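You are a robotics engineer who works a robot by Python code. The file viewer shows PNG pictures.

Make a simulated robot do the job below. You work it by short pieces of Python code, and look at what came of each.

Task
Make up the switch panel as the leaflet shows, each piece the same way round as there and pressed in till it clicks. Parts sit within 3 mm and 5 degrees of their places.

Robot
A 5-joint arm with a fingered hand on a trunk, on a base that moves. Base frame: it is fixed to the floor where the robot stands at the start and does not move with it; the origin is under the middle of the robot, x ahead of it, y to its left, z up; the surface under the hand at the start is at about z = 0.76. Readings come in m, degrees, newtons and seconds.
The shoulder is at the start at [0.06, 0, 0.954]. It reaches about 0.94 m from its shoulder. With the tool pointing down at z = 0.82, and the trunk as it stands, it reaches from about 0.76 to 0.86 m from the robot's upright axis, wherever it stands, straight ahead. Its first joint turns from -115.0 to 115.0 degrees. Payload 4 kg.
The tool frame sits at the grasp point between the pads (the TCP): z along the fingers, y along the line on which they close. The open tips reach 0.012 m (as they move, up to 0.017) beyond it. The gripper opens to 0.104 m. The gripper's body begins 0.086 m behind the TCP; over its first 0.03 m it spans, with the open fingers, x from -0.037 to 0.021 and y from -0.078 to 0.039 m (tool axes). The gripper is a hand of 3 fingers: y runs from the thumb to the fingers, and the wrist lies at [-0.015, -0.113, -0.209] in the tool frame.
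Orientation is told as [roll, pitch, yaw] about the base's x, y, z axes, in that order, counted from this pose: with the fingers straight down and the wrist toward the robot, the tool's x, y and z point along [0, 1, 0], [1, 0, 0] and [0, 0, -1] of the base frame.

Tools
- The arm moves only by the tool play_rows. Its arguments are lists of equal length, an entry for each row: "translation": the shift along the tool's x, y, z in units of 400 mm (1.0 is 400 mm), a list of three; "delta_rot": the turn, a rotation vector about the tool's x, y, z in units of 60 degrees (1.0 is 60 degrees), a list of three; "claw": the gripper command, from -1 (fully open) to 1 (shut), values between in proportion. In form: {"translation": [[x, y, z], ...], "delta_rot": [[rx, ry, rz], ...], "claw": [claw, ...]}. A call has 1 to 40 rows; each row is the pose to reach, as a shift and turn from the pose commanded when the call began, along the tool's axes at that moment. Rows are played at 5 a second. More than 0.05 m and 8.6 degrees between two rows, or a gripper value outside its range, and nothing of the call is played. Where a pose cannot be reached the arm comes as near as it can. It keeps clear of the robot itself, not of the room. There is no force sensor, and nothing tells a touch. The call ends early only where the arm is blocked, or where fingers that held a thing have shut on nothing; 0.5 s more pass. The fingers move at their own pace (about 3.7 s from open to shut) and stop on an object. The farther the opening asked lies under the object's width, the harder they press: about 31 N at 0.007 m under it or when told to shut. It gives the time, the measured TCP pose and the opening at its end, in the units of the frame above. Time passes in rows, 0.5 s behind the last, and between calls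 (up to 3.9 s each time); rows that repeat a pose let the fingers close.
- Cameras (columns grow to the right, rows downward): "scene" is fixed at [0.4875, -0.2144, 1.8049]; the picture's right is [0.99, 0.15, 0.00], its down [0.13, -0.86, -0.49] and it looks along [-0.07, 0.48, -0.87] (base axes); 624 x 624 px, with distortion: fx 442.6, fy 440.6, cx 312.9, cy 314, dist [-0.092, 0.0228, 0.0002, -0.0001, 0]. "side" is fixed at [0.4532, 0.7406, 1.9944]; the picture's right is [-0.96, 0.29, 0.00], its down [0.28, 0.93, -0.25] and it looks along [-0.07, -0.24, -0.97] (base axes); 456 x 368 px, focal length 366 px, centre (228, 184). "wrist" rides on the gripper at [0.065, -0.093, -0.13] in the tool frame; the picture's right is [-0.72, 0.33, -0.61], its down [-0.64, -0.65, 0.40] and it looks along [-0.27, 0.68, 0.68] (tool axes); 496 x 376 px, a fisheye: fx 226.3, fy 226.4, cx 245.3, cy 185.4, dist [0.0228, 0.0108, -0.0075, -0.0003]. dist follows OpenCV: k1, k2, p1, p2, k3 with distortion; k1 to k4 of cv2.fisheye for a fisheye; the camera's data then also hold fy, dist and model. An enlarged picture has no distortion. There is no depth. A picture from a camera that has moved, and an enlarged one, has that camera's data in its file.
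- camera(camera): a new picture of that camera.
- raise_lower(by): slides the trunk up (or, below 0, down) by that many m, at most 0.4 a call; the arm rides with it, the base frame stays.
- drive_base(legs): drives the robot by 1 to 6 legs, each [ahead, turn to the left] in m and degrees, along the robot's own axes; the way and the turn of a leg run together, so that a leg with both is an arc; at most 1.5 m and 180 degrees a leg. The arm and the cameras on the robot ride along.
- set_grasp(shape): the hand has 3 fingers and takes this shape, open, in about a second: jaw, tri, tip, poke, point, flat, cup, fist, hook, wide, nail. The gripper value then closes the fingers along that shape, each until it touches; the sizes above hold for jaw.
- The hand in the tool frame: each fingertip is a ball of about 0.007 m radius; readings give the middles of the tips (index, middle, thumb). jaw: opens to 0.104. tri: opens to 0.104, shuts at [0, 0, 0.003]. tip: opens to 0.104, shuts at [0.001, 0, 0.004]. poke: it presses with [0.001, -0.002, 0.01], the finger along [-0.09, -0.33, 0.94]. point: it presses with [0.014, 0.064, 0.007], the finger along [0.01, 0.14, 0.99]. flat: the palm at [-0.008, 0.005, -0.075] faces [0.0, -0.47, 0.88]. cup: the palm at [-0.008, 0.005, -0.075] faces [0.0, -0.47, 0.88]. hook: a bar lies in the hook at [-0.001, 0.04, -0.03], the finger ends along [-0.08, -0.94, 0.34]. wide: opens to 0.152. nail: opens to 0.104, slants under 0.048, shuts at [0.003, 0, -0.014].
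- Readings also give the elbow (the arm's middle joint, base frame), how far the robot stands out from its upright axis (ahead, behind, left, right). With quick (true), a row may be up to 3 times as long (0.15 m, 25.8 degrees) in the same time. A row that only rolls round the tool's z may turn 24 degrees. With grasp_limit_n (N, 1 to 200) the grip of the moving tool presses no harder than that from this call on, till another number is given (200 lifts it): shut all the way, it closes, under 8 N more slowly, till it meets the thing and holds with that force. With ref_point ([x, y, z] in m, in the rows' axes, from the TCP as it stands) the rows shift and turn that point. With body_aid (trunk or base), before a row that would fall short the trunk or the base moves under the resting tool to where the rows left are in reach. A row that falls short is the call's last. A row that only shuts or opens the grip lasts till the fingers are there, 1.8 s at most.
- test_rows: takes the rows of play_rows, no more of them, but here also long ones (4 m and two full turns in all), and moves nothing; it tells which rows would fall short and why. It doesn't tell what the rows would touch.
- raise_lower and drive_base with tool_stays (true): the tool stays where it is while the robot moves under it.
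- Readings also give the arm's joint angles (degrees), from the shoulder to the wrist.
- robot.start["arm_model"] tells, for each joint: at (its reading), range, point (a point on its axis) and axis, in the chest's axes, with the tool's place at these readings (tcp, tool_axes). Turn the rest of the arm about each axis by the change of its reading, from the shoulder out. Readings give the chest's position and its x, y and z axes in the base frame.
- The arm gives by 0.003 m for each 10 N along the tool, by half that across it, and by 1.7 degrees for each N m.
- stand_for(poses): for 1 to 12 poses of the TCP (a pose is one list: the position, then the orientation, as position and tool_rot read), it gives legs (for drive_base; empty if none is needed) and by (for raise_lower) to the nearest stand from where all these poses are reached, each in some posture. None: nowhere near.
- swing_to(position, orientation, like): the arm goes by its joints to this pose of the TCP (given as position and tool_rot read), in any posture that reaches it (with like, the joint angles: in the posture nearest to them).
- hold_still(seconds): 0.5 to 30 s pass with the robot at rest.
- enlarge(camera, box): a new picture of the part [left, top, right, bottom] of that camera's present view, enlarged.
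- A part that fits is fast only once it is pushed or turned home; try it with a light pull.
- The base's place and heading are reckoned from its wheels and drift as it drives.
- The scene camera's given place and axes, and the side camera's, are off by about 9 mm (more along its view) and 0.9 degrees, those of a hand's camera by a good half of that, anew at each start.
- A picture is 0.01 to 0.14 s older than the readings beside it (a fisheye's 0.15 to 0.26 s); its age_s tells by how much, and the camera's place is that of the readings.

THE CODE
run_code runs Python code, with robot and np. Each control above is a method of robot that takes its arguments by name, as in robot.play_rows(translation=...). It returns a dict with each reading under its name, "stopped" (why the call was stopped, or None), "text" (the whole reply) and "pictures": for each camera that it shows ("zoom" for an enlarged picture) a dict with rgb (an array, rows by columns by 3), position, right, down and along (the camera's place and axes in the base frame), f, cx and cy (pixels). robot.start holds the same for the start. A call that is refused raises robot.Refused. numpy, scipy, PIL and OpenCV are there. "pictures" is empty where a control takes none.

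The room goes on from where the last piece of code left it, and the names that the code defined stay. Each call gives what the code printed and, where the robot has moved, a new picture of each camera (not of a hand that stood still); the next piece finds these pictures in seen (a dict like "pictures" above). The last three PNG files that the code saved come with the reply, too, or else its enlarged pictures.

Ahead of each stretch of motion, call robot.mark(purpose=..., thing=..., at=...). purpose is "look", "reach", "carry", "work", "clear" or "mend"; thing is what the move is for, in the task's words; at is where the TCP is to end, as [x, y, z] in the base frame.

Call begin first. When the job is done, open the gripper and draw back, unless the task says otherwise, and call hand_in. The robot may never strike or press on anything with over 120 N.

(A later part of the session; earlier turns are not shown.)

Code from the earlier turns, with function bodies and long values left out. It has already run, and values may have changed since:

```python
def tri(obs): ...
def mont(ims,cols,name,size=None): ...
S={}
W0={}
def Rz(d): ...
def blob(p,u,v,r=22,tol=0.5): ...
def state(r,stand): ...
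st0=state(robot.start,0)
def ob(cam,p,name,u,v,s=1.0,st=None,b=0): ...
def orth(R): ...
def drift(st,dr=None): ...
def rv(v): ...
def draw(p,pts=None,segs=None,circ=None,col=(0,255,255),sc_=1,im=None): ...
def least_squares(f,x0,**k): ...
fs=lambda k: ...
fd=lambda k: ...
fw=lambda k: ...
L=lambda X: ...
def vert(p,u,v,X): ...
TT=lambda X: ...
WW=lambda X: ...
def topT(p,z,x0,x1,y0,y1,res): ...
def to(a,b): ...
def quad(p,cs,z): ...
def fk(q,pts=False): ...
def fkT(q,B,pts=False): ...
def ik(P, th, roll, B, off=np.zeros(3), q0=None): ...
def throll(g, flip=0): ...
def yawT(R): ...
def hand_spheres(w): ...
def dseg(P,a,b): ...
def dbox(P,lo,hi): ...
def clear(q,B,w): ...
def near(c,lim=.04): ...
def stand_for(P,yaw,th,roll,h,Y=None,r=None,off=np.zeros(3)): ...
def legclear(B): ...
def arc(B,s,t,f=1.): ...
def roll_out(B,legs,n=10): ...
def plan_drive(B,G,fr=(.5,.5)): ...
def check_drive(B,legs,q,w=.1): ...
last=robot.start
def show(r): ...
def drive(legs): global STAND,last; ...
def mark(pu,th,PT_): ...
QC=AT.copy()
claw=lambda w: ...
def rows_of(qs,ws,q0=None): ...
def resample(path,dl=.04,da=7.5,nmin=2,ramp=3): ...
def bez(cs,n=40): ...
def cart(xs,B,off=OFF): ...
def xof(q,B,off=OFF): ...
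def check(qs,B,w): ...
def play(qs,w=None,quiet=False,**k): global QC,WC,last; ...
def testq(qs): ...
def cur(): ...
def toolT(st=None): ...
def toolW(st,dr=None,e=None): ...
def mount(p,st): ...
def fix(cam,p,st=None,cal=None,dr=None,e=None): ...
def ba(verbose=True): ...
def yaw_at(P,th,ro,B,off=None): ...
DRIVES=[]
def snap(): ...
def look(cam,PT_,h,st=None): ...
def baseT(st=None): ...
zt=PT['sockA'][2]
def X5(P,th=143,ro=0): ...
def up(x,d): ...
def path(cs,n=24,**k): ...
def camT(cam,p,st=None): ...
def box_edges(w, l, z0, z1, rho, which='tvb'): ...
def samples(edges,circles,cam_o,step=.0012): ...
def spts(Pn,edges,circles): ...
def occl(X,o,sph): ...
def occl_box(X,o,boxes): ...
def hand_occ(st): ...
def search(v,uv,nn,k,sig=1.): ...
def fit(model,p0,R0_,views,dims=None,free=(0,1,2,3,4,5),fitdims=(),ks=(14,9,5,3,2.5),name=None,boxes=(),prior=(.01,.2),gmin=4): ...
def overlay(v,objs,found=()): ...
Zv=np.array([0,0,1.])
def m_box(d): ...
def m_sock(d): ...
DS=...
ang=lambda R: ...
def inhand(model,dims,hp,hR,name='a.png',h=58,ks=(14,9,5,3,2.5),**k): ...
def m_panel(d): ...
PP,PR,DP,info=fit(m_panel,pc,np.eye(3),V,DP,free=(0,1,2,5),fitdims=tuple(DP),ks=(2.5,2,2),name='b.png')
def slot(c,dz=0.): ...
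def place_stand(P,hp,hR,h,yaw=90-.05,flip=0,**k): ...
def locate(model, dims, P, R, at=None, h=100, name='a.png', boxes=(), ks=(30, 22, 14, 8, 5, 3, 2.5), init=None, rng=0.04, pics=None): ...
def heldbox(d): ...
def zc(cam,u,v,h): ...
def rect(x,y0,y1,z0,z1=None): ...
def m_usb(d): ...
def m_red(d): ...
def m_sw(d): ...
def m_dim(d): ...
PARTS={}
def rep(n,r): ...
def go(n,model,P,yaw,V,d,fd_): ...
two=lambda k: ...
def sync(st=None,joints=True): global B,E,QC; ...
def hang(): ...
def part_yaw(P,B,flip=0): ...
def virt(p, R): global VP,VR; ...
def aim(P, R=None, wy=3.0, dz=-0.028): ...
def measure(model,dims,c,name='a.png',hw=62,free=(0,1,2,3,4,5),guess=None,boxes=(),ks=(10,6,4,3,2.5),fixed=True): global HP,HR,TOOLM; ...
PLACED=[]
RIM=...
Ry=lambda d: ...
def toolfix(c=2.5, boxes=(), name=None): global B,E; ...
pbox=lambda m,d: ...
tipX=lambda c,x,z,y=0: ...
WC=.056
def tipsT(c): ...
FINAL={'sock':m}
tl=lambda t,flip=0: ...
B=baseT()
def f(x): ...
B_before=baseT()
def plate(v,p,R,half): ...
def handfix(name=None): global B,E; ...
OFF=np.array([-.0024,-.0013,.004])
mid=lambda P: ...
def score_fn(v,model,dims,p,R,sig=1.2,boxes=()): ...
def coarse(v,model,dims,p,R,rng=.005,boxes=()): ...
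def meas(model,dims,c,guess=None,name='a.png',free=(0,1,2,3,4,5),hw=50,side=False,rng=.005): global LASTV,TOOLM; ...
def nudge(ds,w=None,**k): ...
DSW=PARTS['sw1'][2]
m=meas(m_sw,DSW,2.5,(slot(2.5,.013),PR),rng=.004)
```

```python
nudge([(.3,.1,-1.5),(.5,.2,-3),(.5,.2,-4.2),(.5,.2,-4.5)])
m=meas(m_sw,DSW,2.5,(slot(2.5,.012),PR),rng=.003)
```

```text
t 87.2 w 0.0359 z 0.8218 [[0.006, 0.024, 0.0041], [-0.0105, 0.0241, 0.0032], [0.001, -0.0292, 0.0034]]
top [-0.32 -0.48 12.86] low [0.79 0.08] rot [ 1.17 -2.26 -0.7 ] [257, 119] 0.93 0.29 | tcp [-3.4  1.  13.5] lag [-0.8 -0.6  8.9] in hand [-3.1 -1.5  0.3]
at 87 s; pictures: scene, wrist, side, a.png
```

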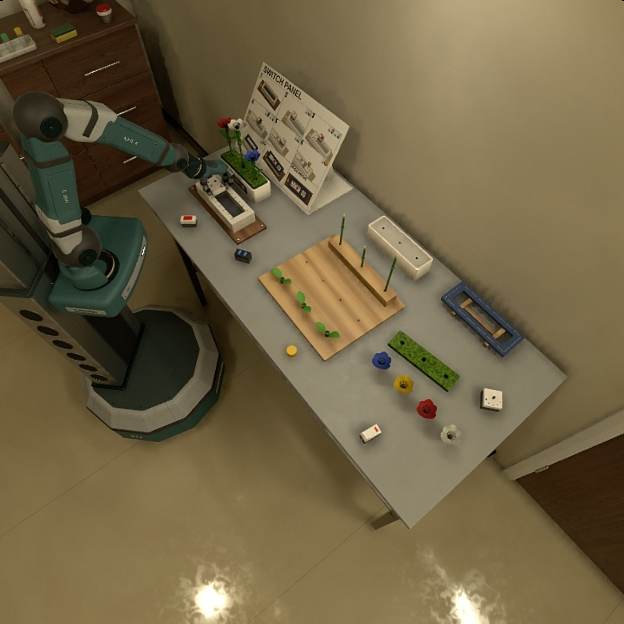

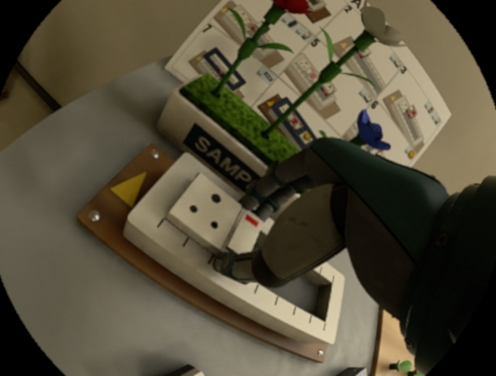

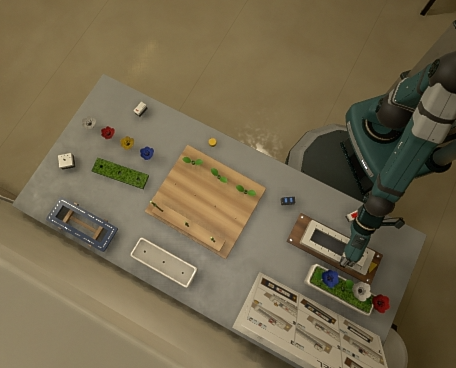

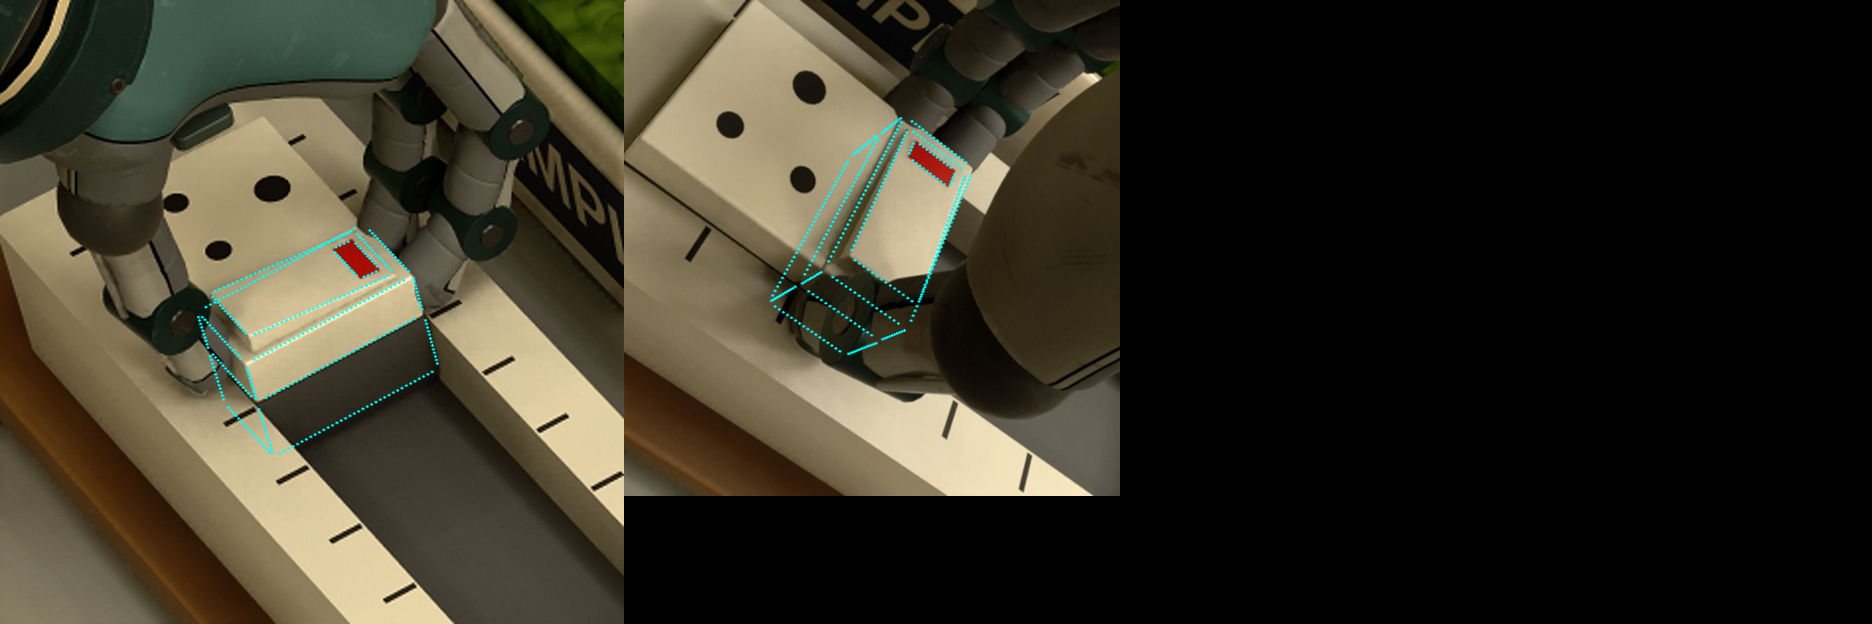

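```python
def shape(s):
    global last,WC
    last=robot.set_grasp(shape=s);WC=.104;print(s,last['time_s'],last['gripper_width'],last['fingertips'])
nudge([(0,0,4),(0,0,8),(0,0,9.5),(0,0,10),(0,0,11),(.5,0,15),(1.5,0,23),(2.5,.5,30),(3,1,33)],[0,0]+[.058]*7)
shape('poke')
m=meas(m_sw,DSW,2.5,m,rng=.003)
print(((np.array(last['fingertips'])@TOOLM[1].T+TOOLM[0]-slot(2.5))*1e3).round(1),((TOOLM[1]@[.001,-.002,.01]+TOOLM[0]-slot(2.5))*1e3).round(1))
```

```text
t 89.3 w 0.0595 z 0.8447 [[0.0064, 0.0365, 0.0034], [-0.0105, 0.0354, 0.0044], [0.0006, -0.0369, 0.0032]]
poke 90.9 0.0 [[0.0009, 0.0067, 0.0054], [-0.0087, -0.0028, -0.0452], [0.0124, 0.0007, -0.0378]]
top [-0.15 -0.49 12.82] low [0.82 0.05] rot [ 1.12 -1.97 -0.65] [283, 180] 0.93 0.24 | tcp [ 0.2  2.5 36.4] lag [-0.2 -0.1 -1.2] in hand [-1.8 -3.  23.5]
[[-1.3  9.2 31. ]
 [12.9 -0.1 80.6]
 [-8.8  3.2 75.1]] [-1.7  0.5 26.5]
at 91 s; pictures: scene, wrist, side, a.png
```

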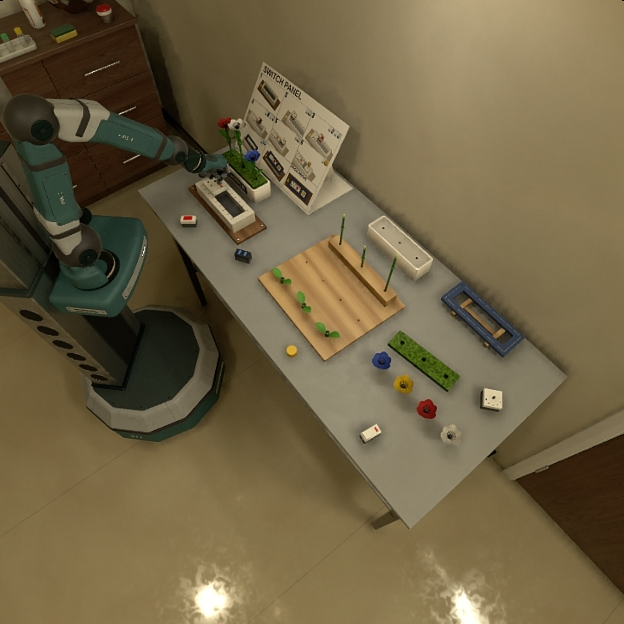

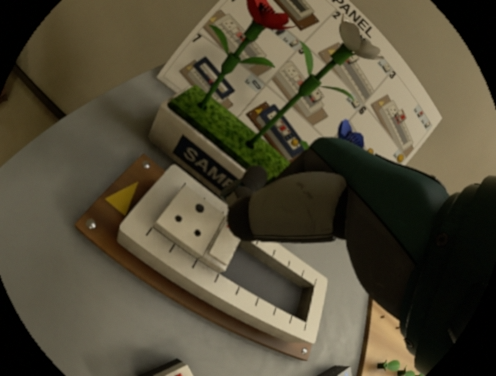

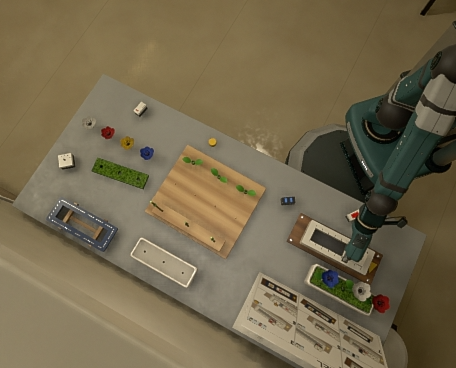

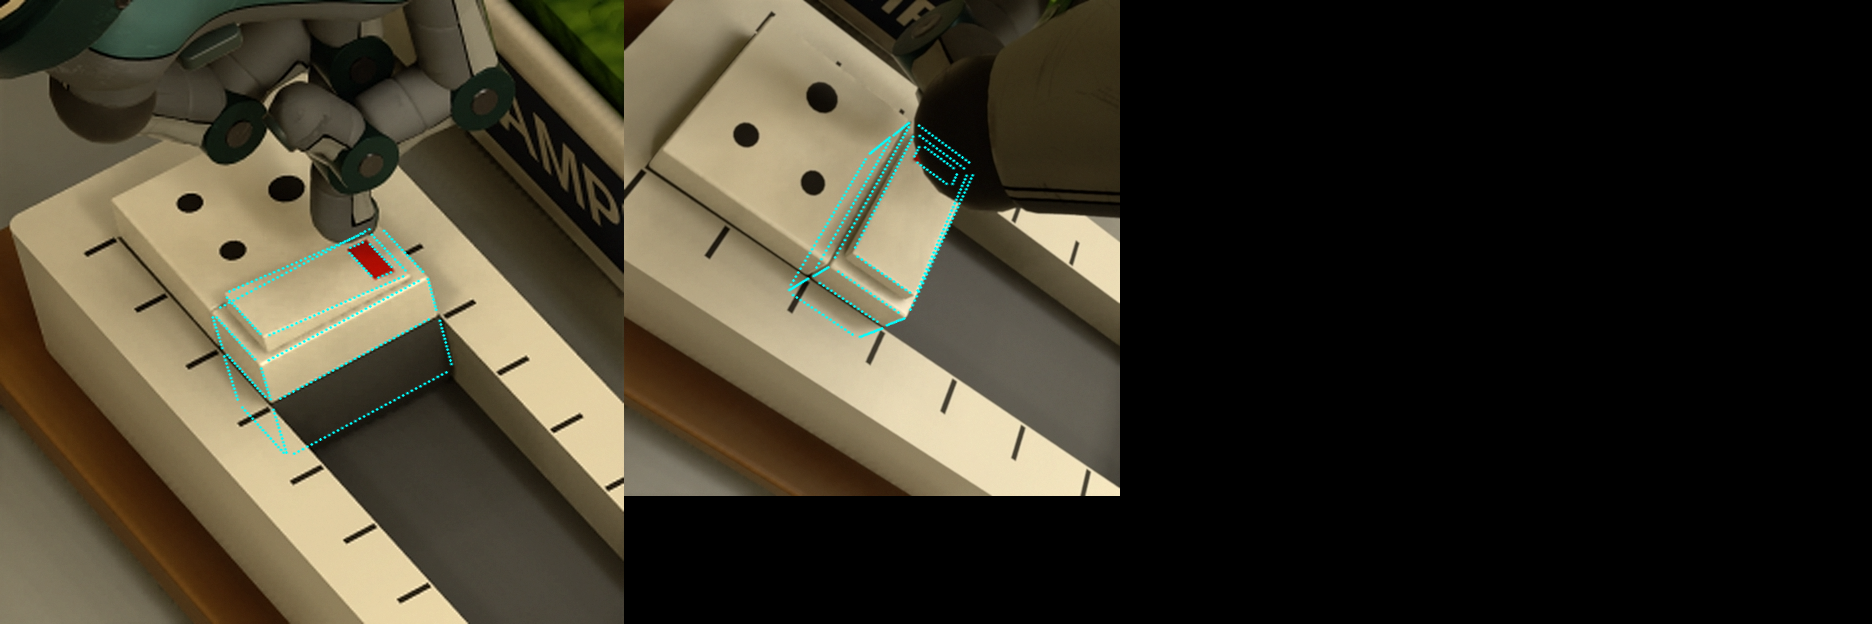

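```python
nudge([(.7,-1.5,-3),(1.3,-3,-7),(1.3,-3,-10),(1.3,-3,-13),(1.3,-3,-16),(1.3,-3,-18.5),(1.3,-3,-20),(1.3,-3,-20.3)],.104)
m=meas(m_sw,DSW,2.5,m,rng=.003)
print(((np.array(last['fingertips'])[0]@TOOLM[1].T+TOOLM[0]-slot(2.5))*1e3).round(1))
```

```text
t 92.7 w 0.0 z 0.833 [[0.0025, -0.0018, 0.0018], [-0.0093, -0.0041, -0.0474], [0.0066, -0.0036, -0.0412]]
top [-0.06 -0.14 12.22] low [ 1.2  -0.09] rot [ 0.15 -2.59 -0.98] [246, 149] 0.91 0.26 | tcp [ 0.7  1.1 25.4] lag [-1.   1.4  8.1] in hand [-0.4 -1.4 13.2]
[-1.9 -0.7 23.8]
at 93 s; pictures: scene, wrist, side, a.png
```

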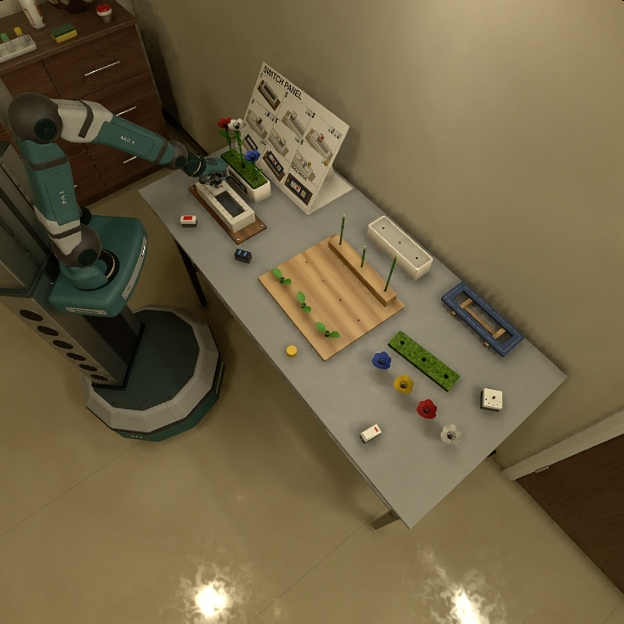

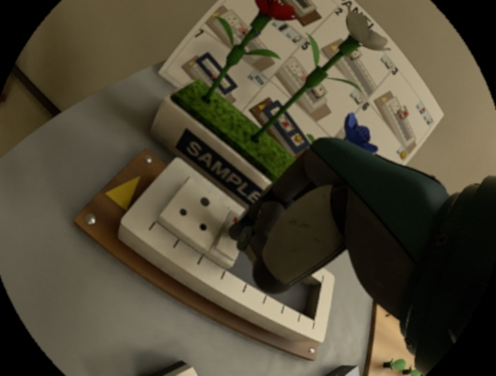

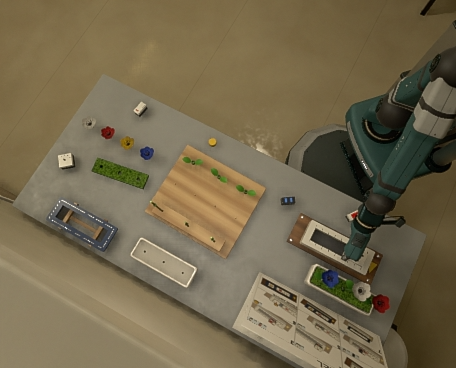

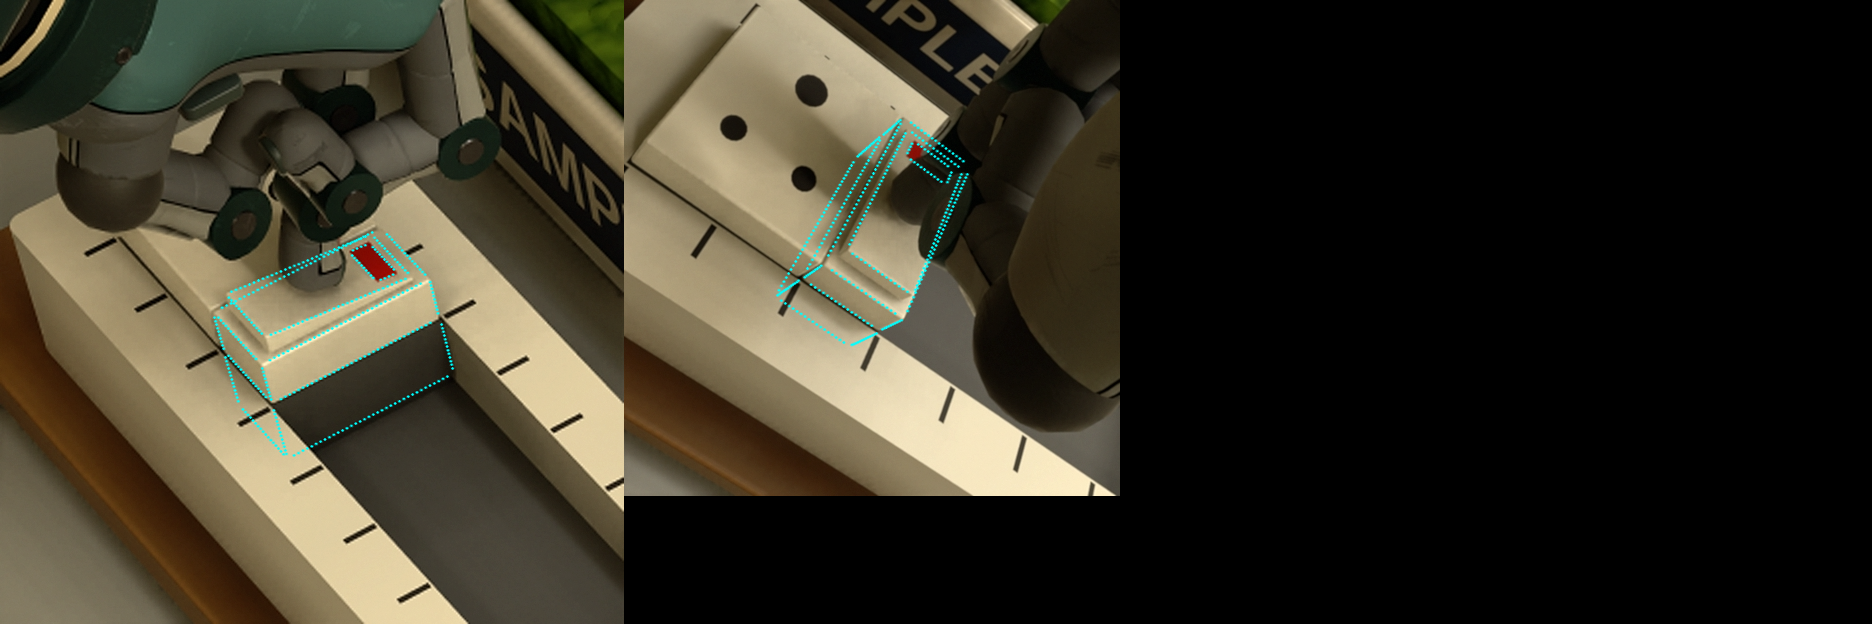

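```python
V_prev=LASTV[0]
nudge([(0,0,-1.5),(0,0,-3),(0,0,-3.3)])
m2=meas(m_sw,DSW,2.5,m,rng=.003)
print(((np.array(last['fingertips'])[0]@TOOLM[1].T+TOOLM[0]-slot(2.5))*1e3).round(1))
```

```text
t 93.8 w 0.0 z 0.833 [[0.0025, -0.0018, 0.0018], [-0.0093, -0.0041, -0.0474], [0.0066, -0.0036, -0.0412]]
top [ 0.02 -0.14 12.1 ] low [ 1.14 -0.1 ] rot [ 0.12 -2.28 -0.91] [245, 149] 0.92 0.26 | tcp [ 0.8  0.9 24.8] lag [-0.9  1.3 10.8] in hand [-0.4 -1.3 12.7]
[-1.8 -0.9 23.2]
at 94 s; pictures: scene, wrist, side, a.png
```

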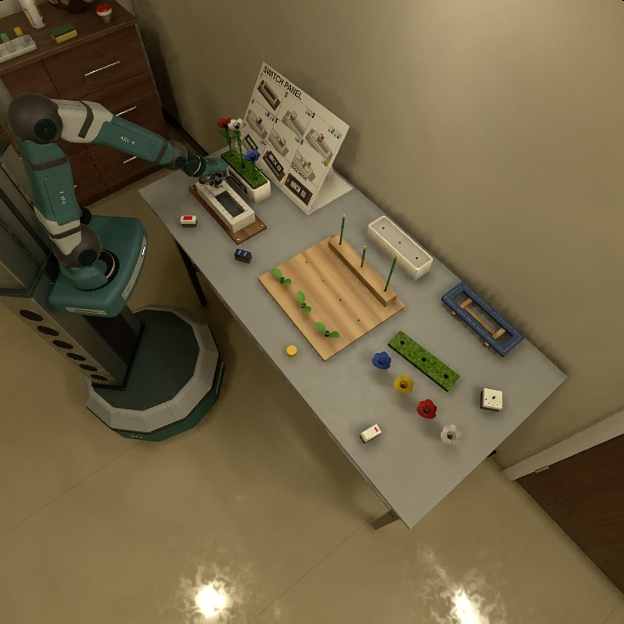

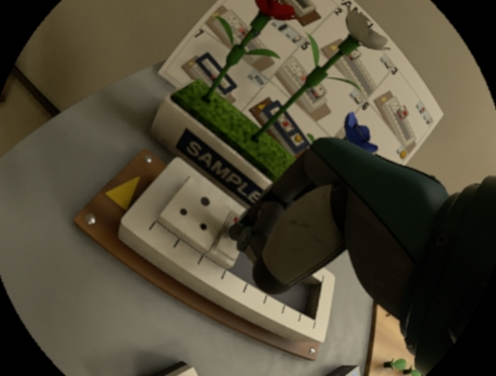

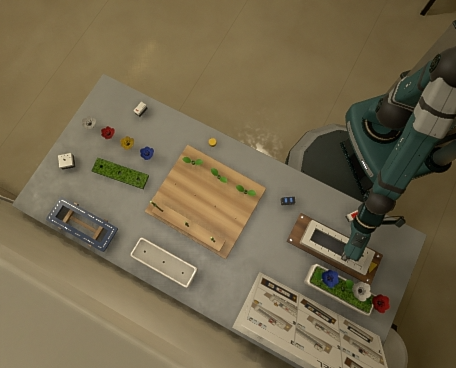

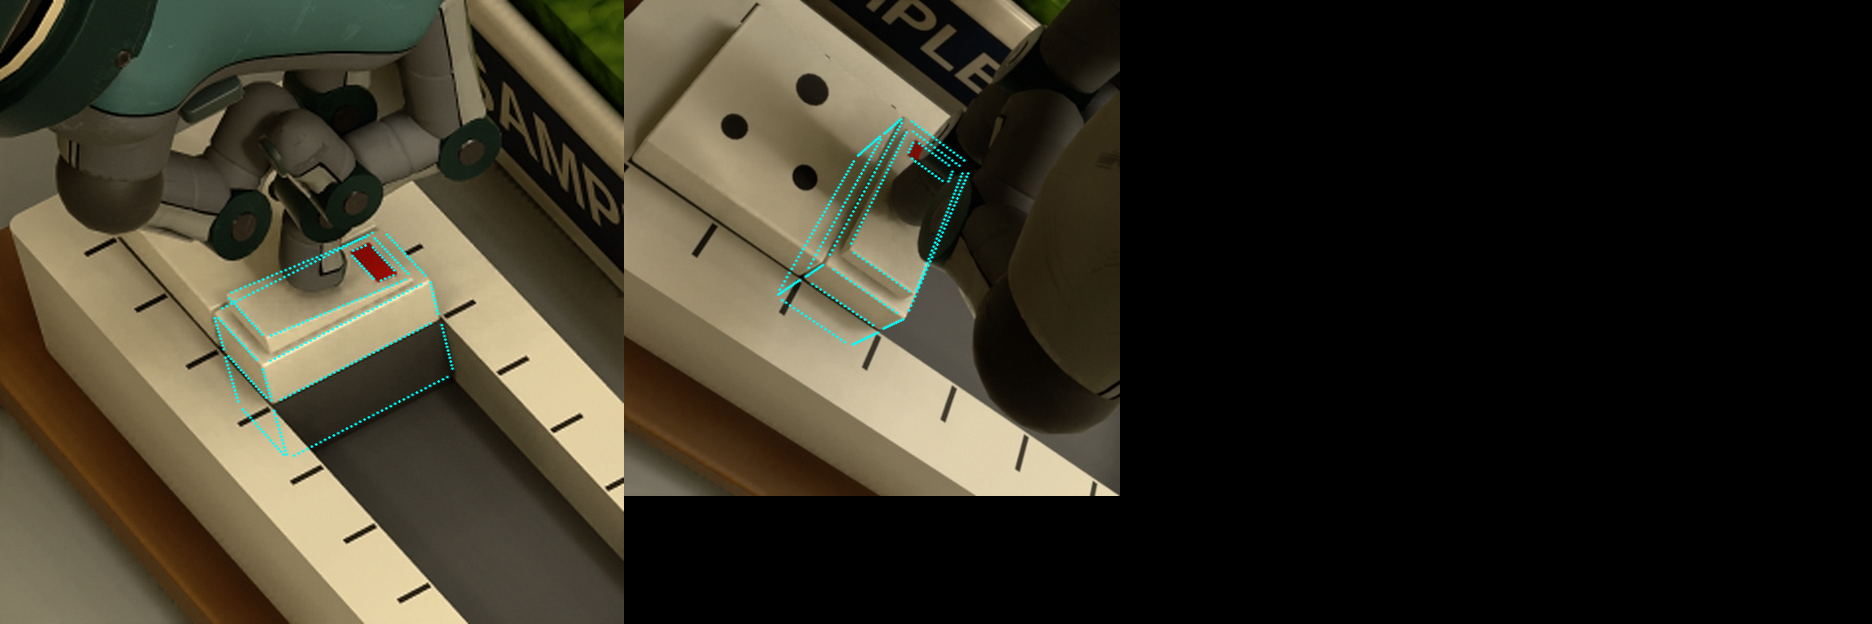

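```python
def tcp_cmd(c): return (fkT(QC,B)[0]-slot(c))*1e3
def to_rel(c,targets,w=None,**k):
    t=tcp_cmd(c);nudge([tuple(np.array(a)-t) for a in targets],w,**k)
to_rel(2.5,[(1.5,-.3,20),(1,0,27),(-.5,.3,34),(-2.5,.8,39),(-3,1,40)])
shape('jaw')
to_rel(2.5,[(-3,1.2,z) for z in(38,34,29,24,20,17,15,14.3)],.056)
play([QC],0,quiet=True,grasp_limit_n=20)
m=meas(m_sw,DSW,2.5,m2,rng=.003)
nudge([(0,0,1.5),(0,0,3),(0,0,4),(0,0,4.2)])
m=meas(m_sw,DSW,2.5,m,rng=.003)
```

```text
t 95.1 w 0.0 z 0.8471 [[0.0019, 0.0014, 0.0032], [-0.0093, -0.0041, -0.0474], [0.0066, -0.0036, -0.0412]]
jaw 96.0 0.097 [[0.0054, 0.0561, 0.0041], [-0.0113, 0.0554, 0.0042], [-0.0006, -0.0564, 0.002]]
t 98.1 w 0.0547 z 0.8236 [[0.0068, 0.0335, 0.0038], [-0.0105, 0.0343, 0.0036], [-0.0006, -0.0355, 0.0028]]
top [ 0.65 -0.08 12.14] low [ 0.91 -0.05] rot [ 0.08 -0.53 -0.62] [261, 128] 0.9 0.34 | tcp [-2.9  0.2 14. ] lag [ 0.1 -1.  -0.3] in hand [-3.7 -0.4  1.5]
t 100.7 w 0.0368 z 0.8241 [[0.0048, 0.0256, 0.0043], [-0.0109, 0.0265, 0.0043], [0.0002, -0.028, 0.0036]]
top [ 0.79 -0.04 12.08] low [0.54 0.1 ] rot [ 0.28  0.5  -0.66] [266, 133] 0.91 0.32 | tcp [-3.1  0.1 14.6] lag [-0.1 -1.1 -3.9] in hand [-4.1 -0.2  2.2]
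at 101 s; pictures: scene, wrist, side, a.png
```

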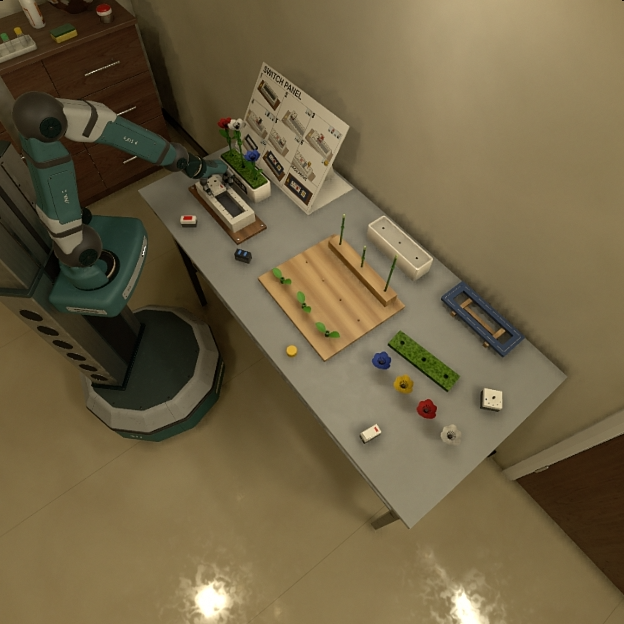

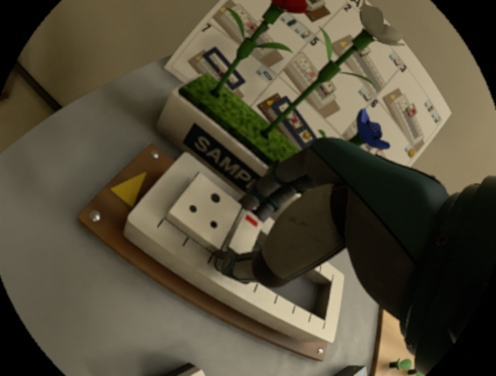

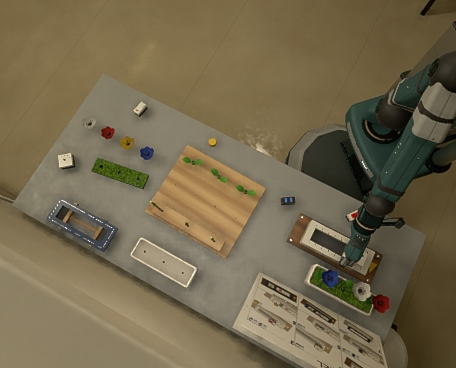

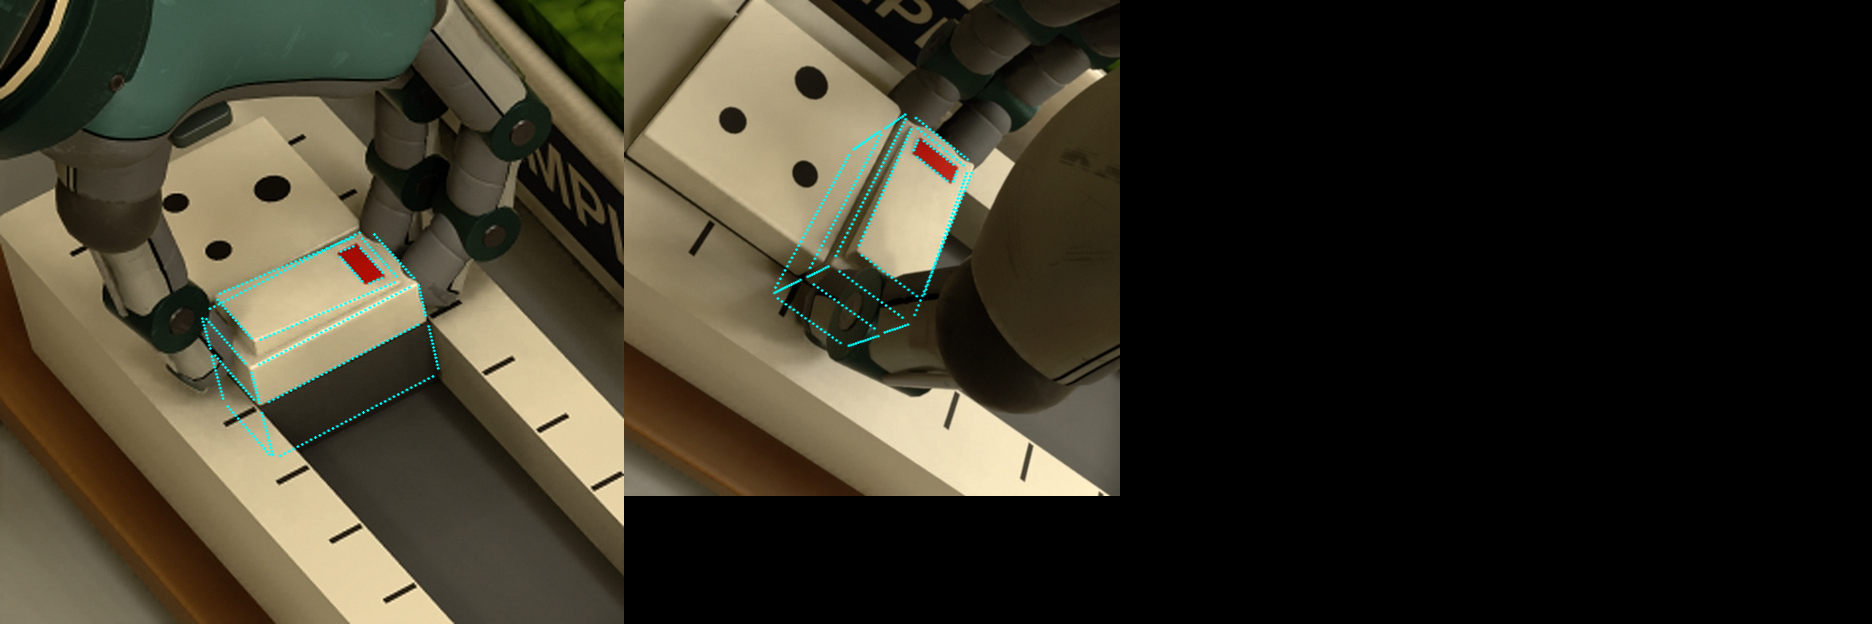

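```python
Pr,Rr_,DRD=PARTS['red']
for h in(-20,-10,0,10):
    G,r_,az=stand_for(Pr,yawT(Rr_),143,0,h,Y=-.53,off=OFF);print(G,r_,az,legclear(G));lg=plan_drive(baseT(),G);check_drive(baseT(),lg,ik(Pr+[0,0,.07],143,0,G,OFF),.06)
```

```text
[ -0.3854  -0.53   -20.    ] 0.528 52.2 0.085
legs [[-0.2036, -43.84], [-0.2036, -22.52]] end [ -0.3854  -0.53   -19.9984] leg clr 0.072 Y -0.561 -0.479 tcpY max 0.024 {'flowers': 0.011, 'planter': 0.027}
[ -0.3802  -0.53   -10.    ] 0.515 52.2 0.083
legs [[-0.1985, -48.52], [-0.1985, -7.84]] end [-0.3803 -0.53   -9.9984] leg clr 0.072 Y -0.551 -0.479 tcpY max 0.05 {'flowers': -0.012, 'planter': 0.019}
[-0.3731 -0.53    0.    ] 0.502 52.2 0.081
legs [[-0.1934, -53.22], [-0.1934, 6.86]] end [-0.3731 -0.53    0.0016] leg clr 0.065 Y -0.543 -0.479 tcpY max 0.061 {'flowers': -0.012, 'planter': 0.019}
[-0.364 -0.53  10.   ] 0.489 52.2 0.078
legs [[-0.1884, -57.91], [-0.1884, 21.54]] end [-0.3641 -0.53    9.9916] leg clr 0.054 Y -0.536 -0.479 tcpY max 0.055 {'flowers': -0.012, 'planter': 0.019}
at 101 s; pictures: none, as the robot has not moved
```

```python
PLACED.append((slot(2.5,.012),PR,[-.011,-.0224,-.03],[.0115,.0224,0.001]))
G,r_,az=stand_for(Pr,yawT(Rr_),143,0,-12,Y=-.535,off=OFF);ud=np.array([np.cos(np.radians(az)),np.sin(np.radians(az)),0])
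qe=ik(Pr+[0,0,.075]-.055*ud,143,0,G,OFF)
def release(qe,w=.062,d0=-.004,lift=.07):
    x0=xof(QC,B,OFF);x1=up(x0,d0)
    qs=cart([up(x0,d0/2),x1,x1],B,OFF)+resample(cart(np.linspace(x1,up(x0,.02),4),B,OFF)[:-1]+list(bez(cart([up(x0,.02),up(x0,lift)],B,OFF)+[qe])),dl=.04,ramp=4);check(qs,B,w)
    play(qs,w,quiet=True)
legs=plan_drive(baseT(),G);check_drive(baseT(),legs,qe,.062)
mark('clear','switch',fkT(qe,B)[0]);release(qe,lift=.05)
def godrive(legs):
    global B_before
    B_before=baseT();drive(legs);assert not last['stopped'];DRIVES.append((B_before,legs,baseT()))
mark('reach','red lamp',fkT(qe,G)[0]);godrive(legs)
locate(m_red,DRD,Pr,Rr_,h=60,rng=.025,name='b.png');sync();print(yaw_at(Pr,143,0,B)-yawT(Rr_))
def seat(model,dims,c,name='a.png',free=(0,1,2,3,4,5)):
    V=[camT(cm,look(cm,slot(c,.005),h)) for cm,h in(('scene',20),('side',16))]
    others=[b for b in PLACED if np.linalg.norm(b[0][:2]-slot(c)[:2])>.01]
    p,R,_,i=fit(model,slot(c,.012),PR,V,dims,ks=(6,4,3,2.5),boxes=RIM+others,name=name,free=free);print('seat',c,((p-slot(c))*1e3).round(2),ang(PR.T@R),i['inl'],i['med']);return p,R
FINAL['sw1']=seat(m_sw,DSW,2.5);seat(m_sock,DS,1,name=None);
```

```text
legs [[-0.2018, -46.29], [-0.2018, -12.07]] end [ -0.3854  -0.535  -11.9984] leg clr 0.072 Y -0.556 -0.479 tcpY max 0.0 {'flowers': 0.032, 'planter': 0.045}
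10 rows; clearance {'flowers': 0.029, 'planter': 0.027} joint margin [ 48.  20.  12. 104. 163.]
{'stopped': None, 'time_s': 107.8, 'position': [-0.0912, 0.651, 0.8686], 'tool_rot': [0.0, 0.1, 10.6], 'gripper_width': 0.0629, 'fingertips': [[0.005, 0.038, 0.0039], [-0.0114, 0.0387, 0.0036], [0.0002, -0.0384, 0.0027]], 'joint angles': [-64.3, 5.6, 0.0, 126.6, 0.0, 10.9, -0.1], 'robot x, y, heading': [-0.5854, 0.5958, -53.8], 'chest position': [-0.5866, 0.5969, 0.9541]}
base T [ -0.3809  -0.5417 -10.4279]
seen off by [-16.4   2.8   1.1] 1.17 {'n': [335], 'inl': 0.96, 'med': 0.14, 'sd': [0.22, 0.13, 0.34, 2.28]}
base T [ -0.373   -0.5373 -11.6017]
1.2006676153724456
seat 2.5 [ 1.02 -0.17 12.34] [-0.14  1.15 -0.78] 0.92 0.3
seat 1 [ 0.06 -0.18 12.27] [-0.   -0.05 -0.42] 0.99 0.24
at 108 s; pictures: scene, wrist, side, b.png, a.png
```

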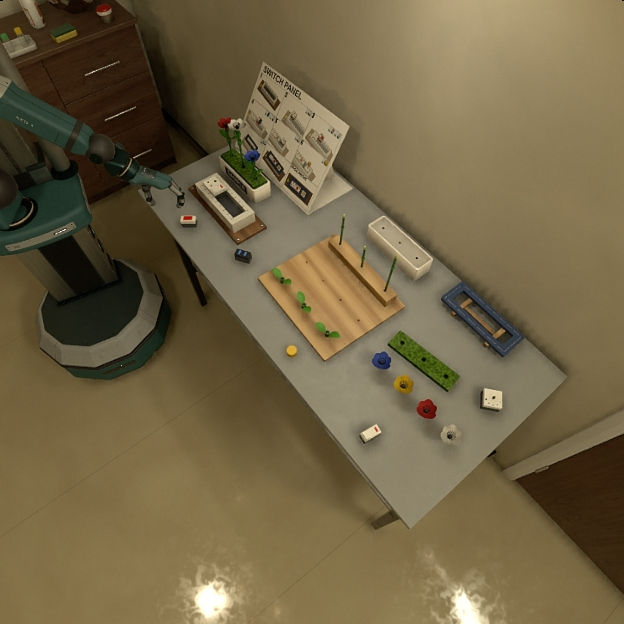

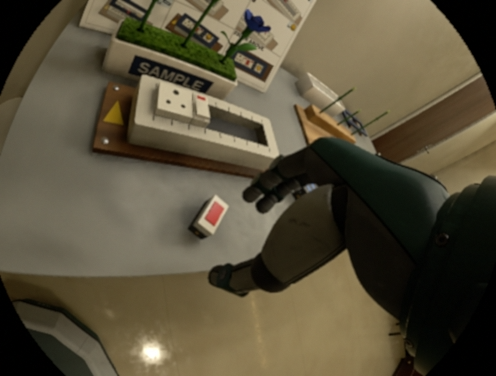

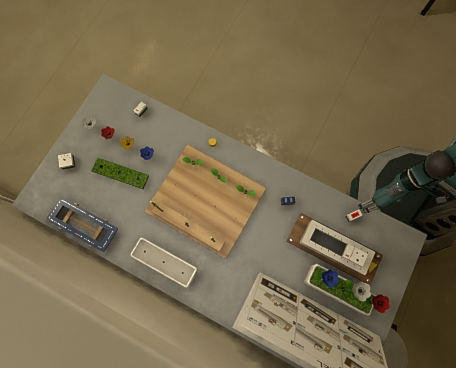

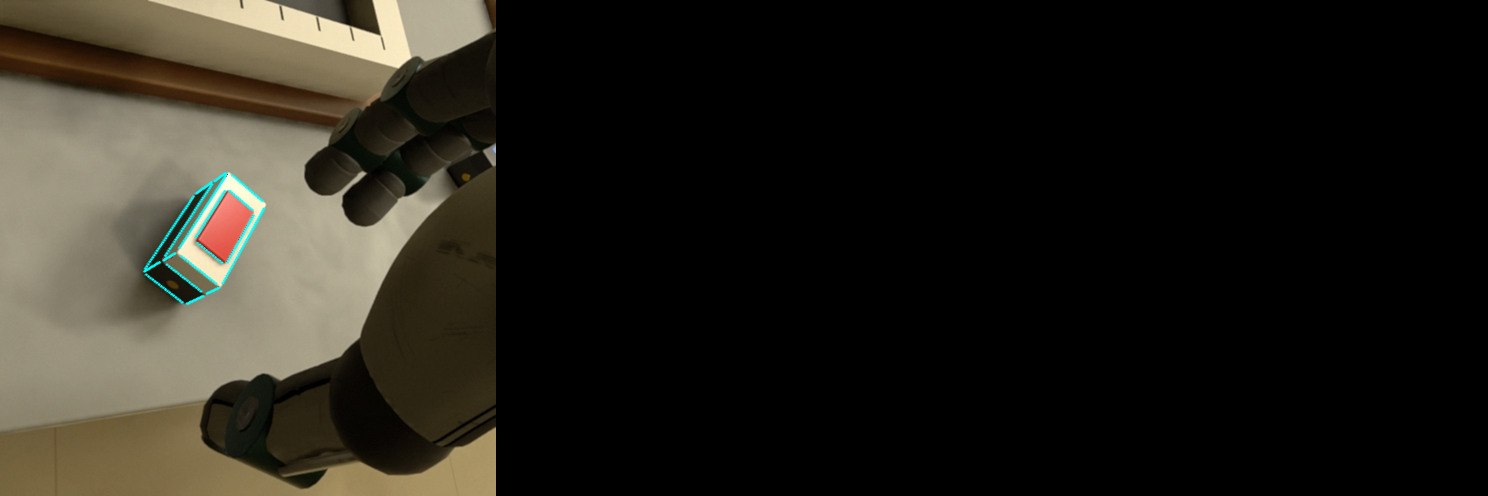

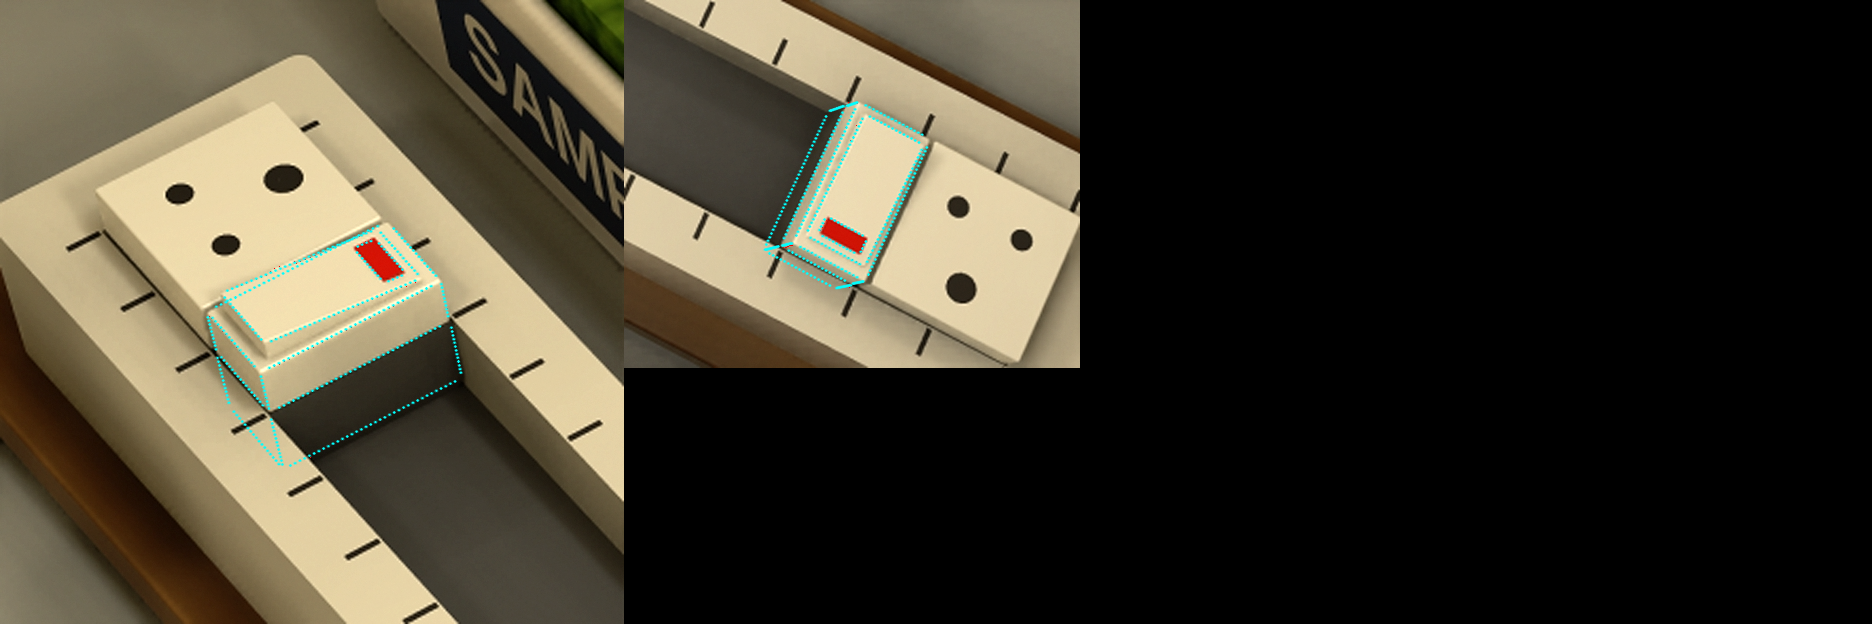

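```python
def m_line(d): 
    return [(np.array([-.05,0,0]),np.array([.05,0,0]),Zv,Zv,0)],[]
# slot floor: depth of the wall/floor line, from the empty panel's pictures
def m_floor(d):
    a,b=DP['sl']/2,DP['sw']/2;z=-d['dep']
    return [(np.array([-a,b,z]),np.array([0,b,z]),Zv,Zv,0),(np.array([-a,-.005,z]),np.array([-a,b,z]),Zv,Zv,0)],[]
r=fit(m_floor,PP,PR,[camT('scene',S['pL'])],dict(dep=.02),free=(5,),fitdims=('dep',),ks=(6,4,3));print('slot depth',r[2],r[3])
cs=[look('scene',[-.255,-.186,.76],20),look('side',[-.255,-.186,.76],16),look('scene',[1.033,-.186,.76],20),look('side',[1.033,-.186,.76],16)]
Wr=look('wrist',Pr-[0,0,.015],28)
mont([c['rgb'] for c in cs]+[np.clip(Wr['rgb']*1.8,0,255).astype(np.uint8)],3,'a.png')
```

```text
slot depth {'dep': np.float64(0.019880388701714522)} {'n': [83], 'inl': 1.0, 'med': 0.06, 'sd': [0.6, 0.05]}
at 108 s; pictures: a.png
```

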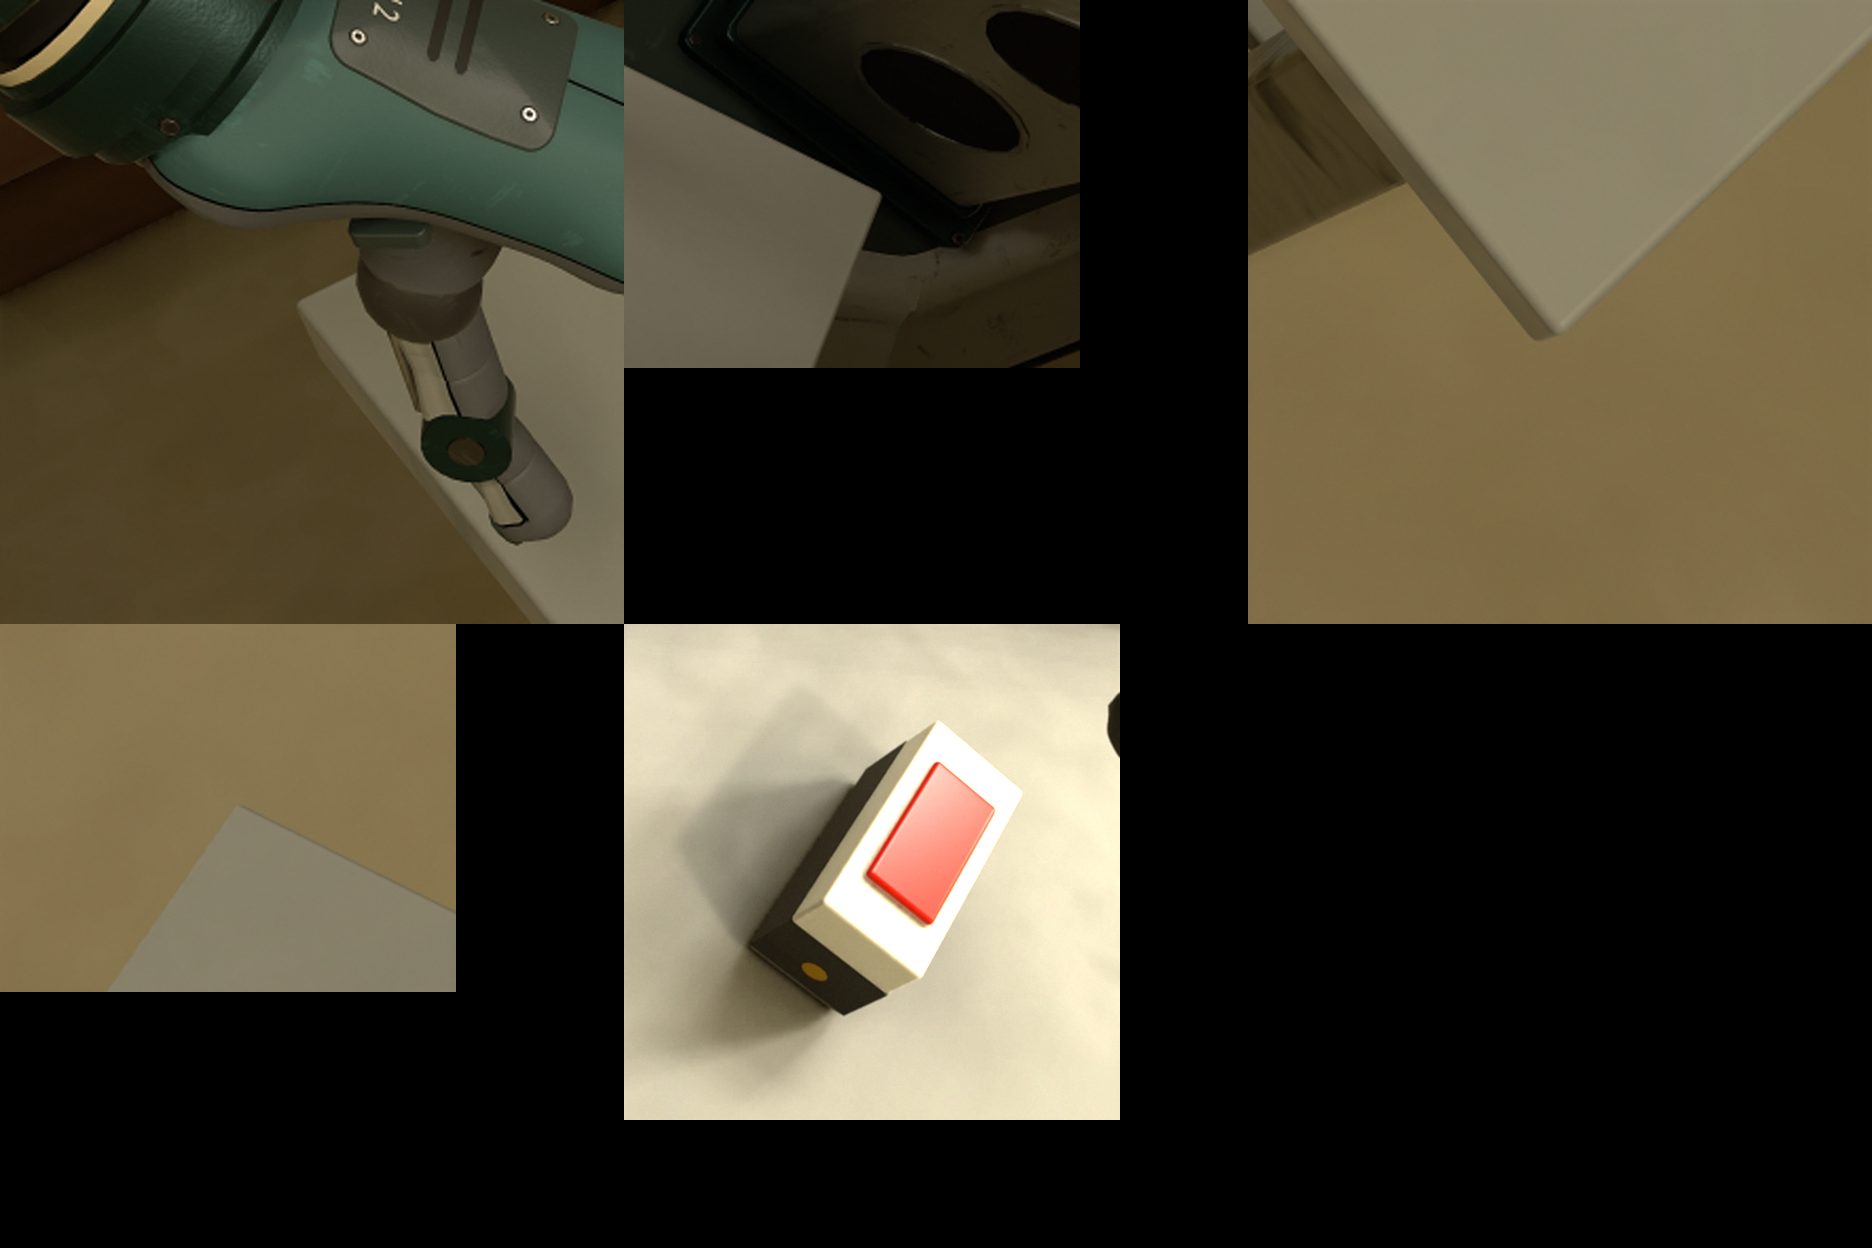

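```python
print(tri([(camT('scene',cs[0]),297,303),(camT('side',cs[1]),882.5-624,194)]),tri([(camT('scene',cs[2]),1561-1248,336),(camT('side',cs[3]),239,804-624)]),zt,PP[2])
# frame support foot
v=camT('scene',S['fL']);w_=camT('wrist',W0['frame'],st0)
print(tri([(v,216/1.5,672/1.5),(w_,227,823-496)]),tri([(v,270/1.5,724/1.5),(w_,249,830-496)]))
```

```text
(array([-0.2626, -0.1873,  0.7585]), [0.0001, 0.0001]) (array([ 1.0337, -0.1885,  0.7586]), [0.0002, 0.0002]) 0.7912852827425476 0.8088872979459342
(array([0.7087, 0.2784, 0.7594]), [0.0004, 0.0004]) (array([0.7215, 0.2763, 0.7619]), [0.0001, 0.0001])
at 108 s; pictures: none, as the robot has not moved
```

```python
def approach(P,th,ro,depth,thing,h=.06,dl=.025):
    g=X5(P-[0,0,depth],th,ro);qs=path([up(g,h),up(g,h*.6),g],dl=dl,ramp=4);check(qs,B,.062)
    mark('reach',thing,P-[0,0,depth-.004]);play(qs,quiet=True)
approach(Pr,143,.5,.008,'red lamp')
p_,R_=toolT();HP,HR=inhand(m_red,DRD,R_.T@(Pr-p_),R_.T@Rr_,h=45,free=(0,1,2,5));print(hang(),last['fingertips'],(HP+HR@[0,0,-.008])*1e3)
```

```text
8 rows; clearance {} joint margin [ 47.  25.  21. 104. 172.]
in hand [-1.4 -1.7 -3.9] part rot [  0.     0.   -37.41] {'n': [232], 'inl': 0.91, 'med': 0.24, 'sd': [0.15, 0.07, 0.17, 1.67]}
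[-0.2   0.1  -0.48] [[0.005, 0.038, 0.0039], [-0.0114, 0.0387, 0.0036], [0.0002, -0.0384, 0.0027]] [-1.4556 -1.7606  4.1226]
at 110 s; pictures: scene, wrist, side, a.png
```

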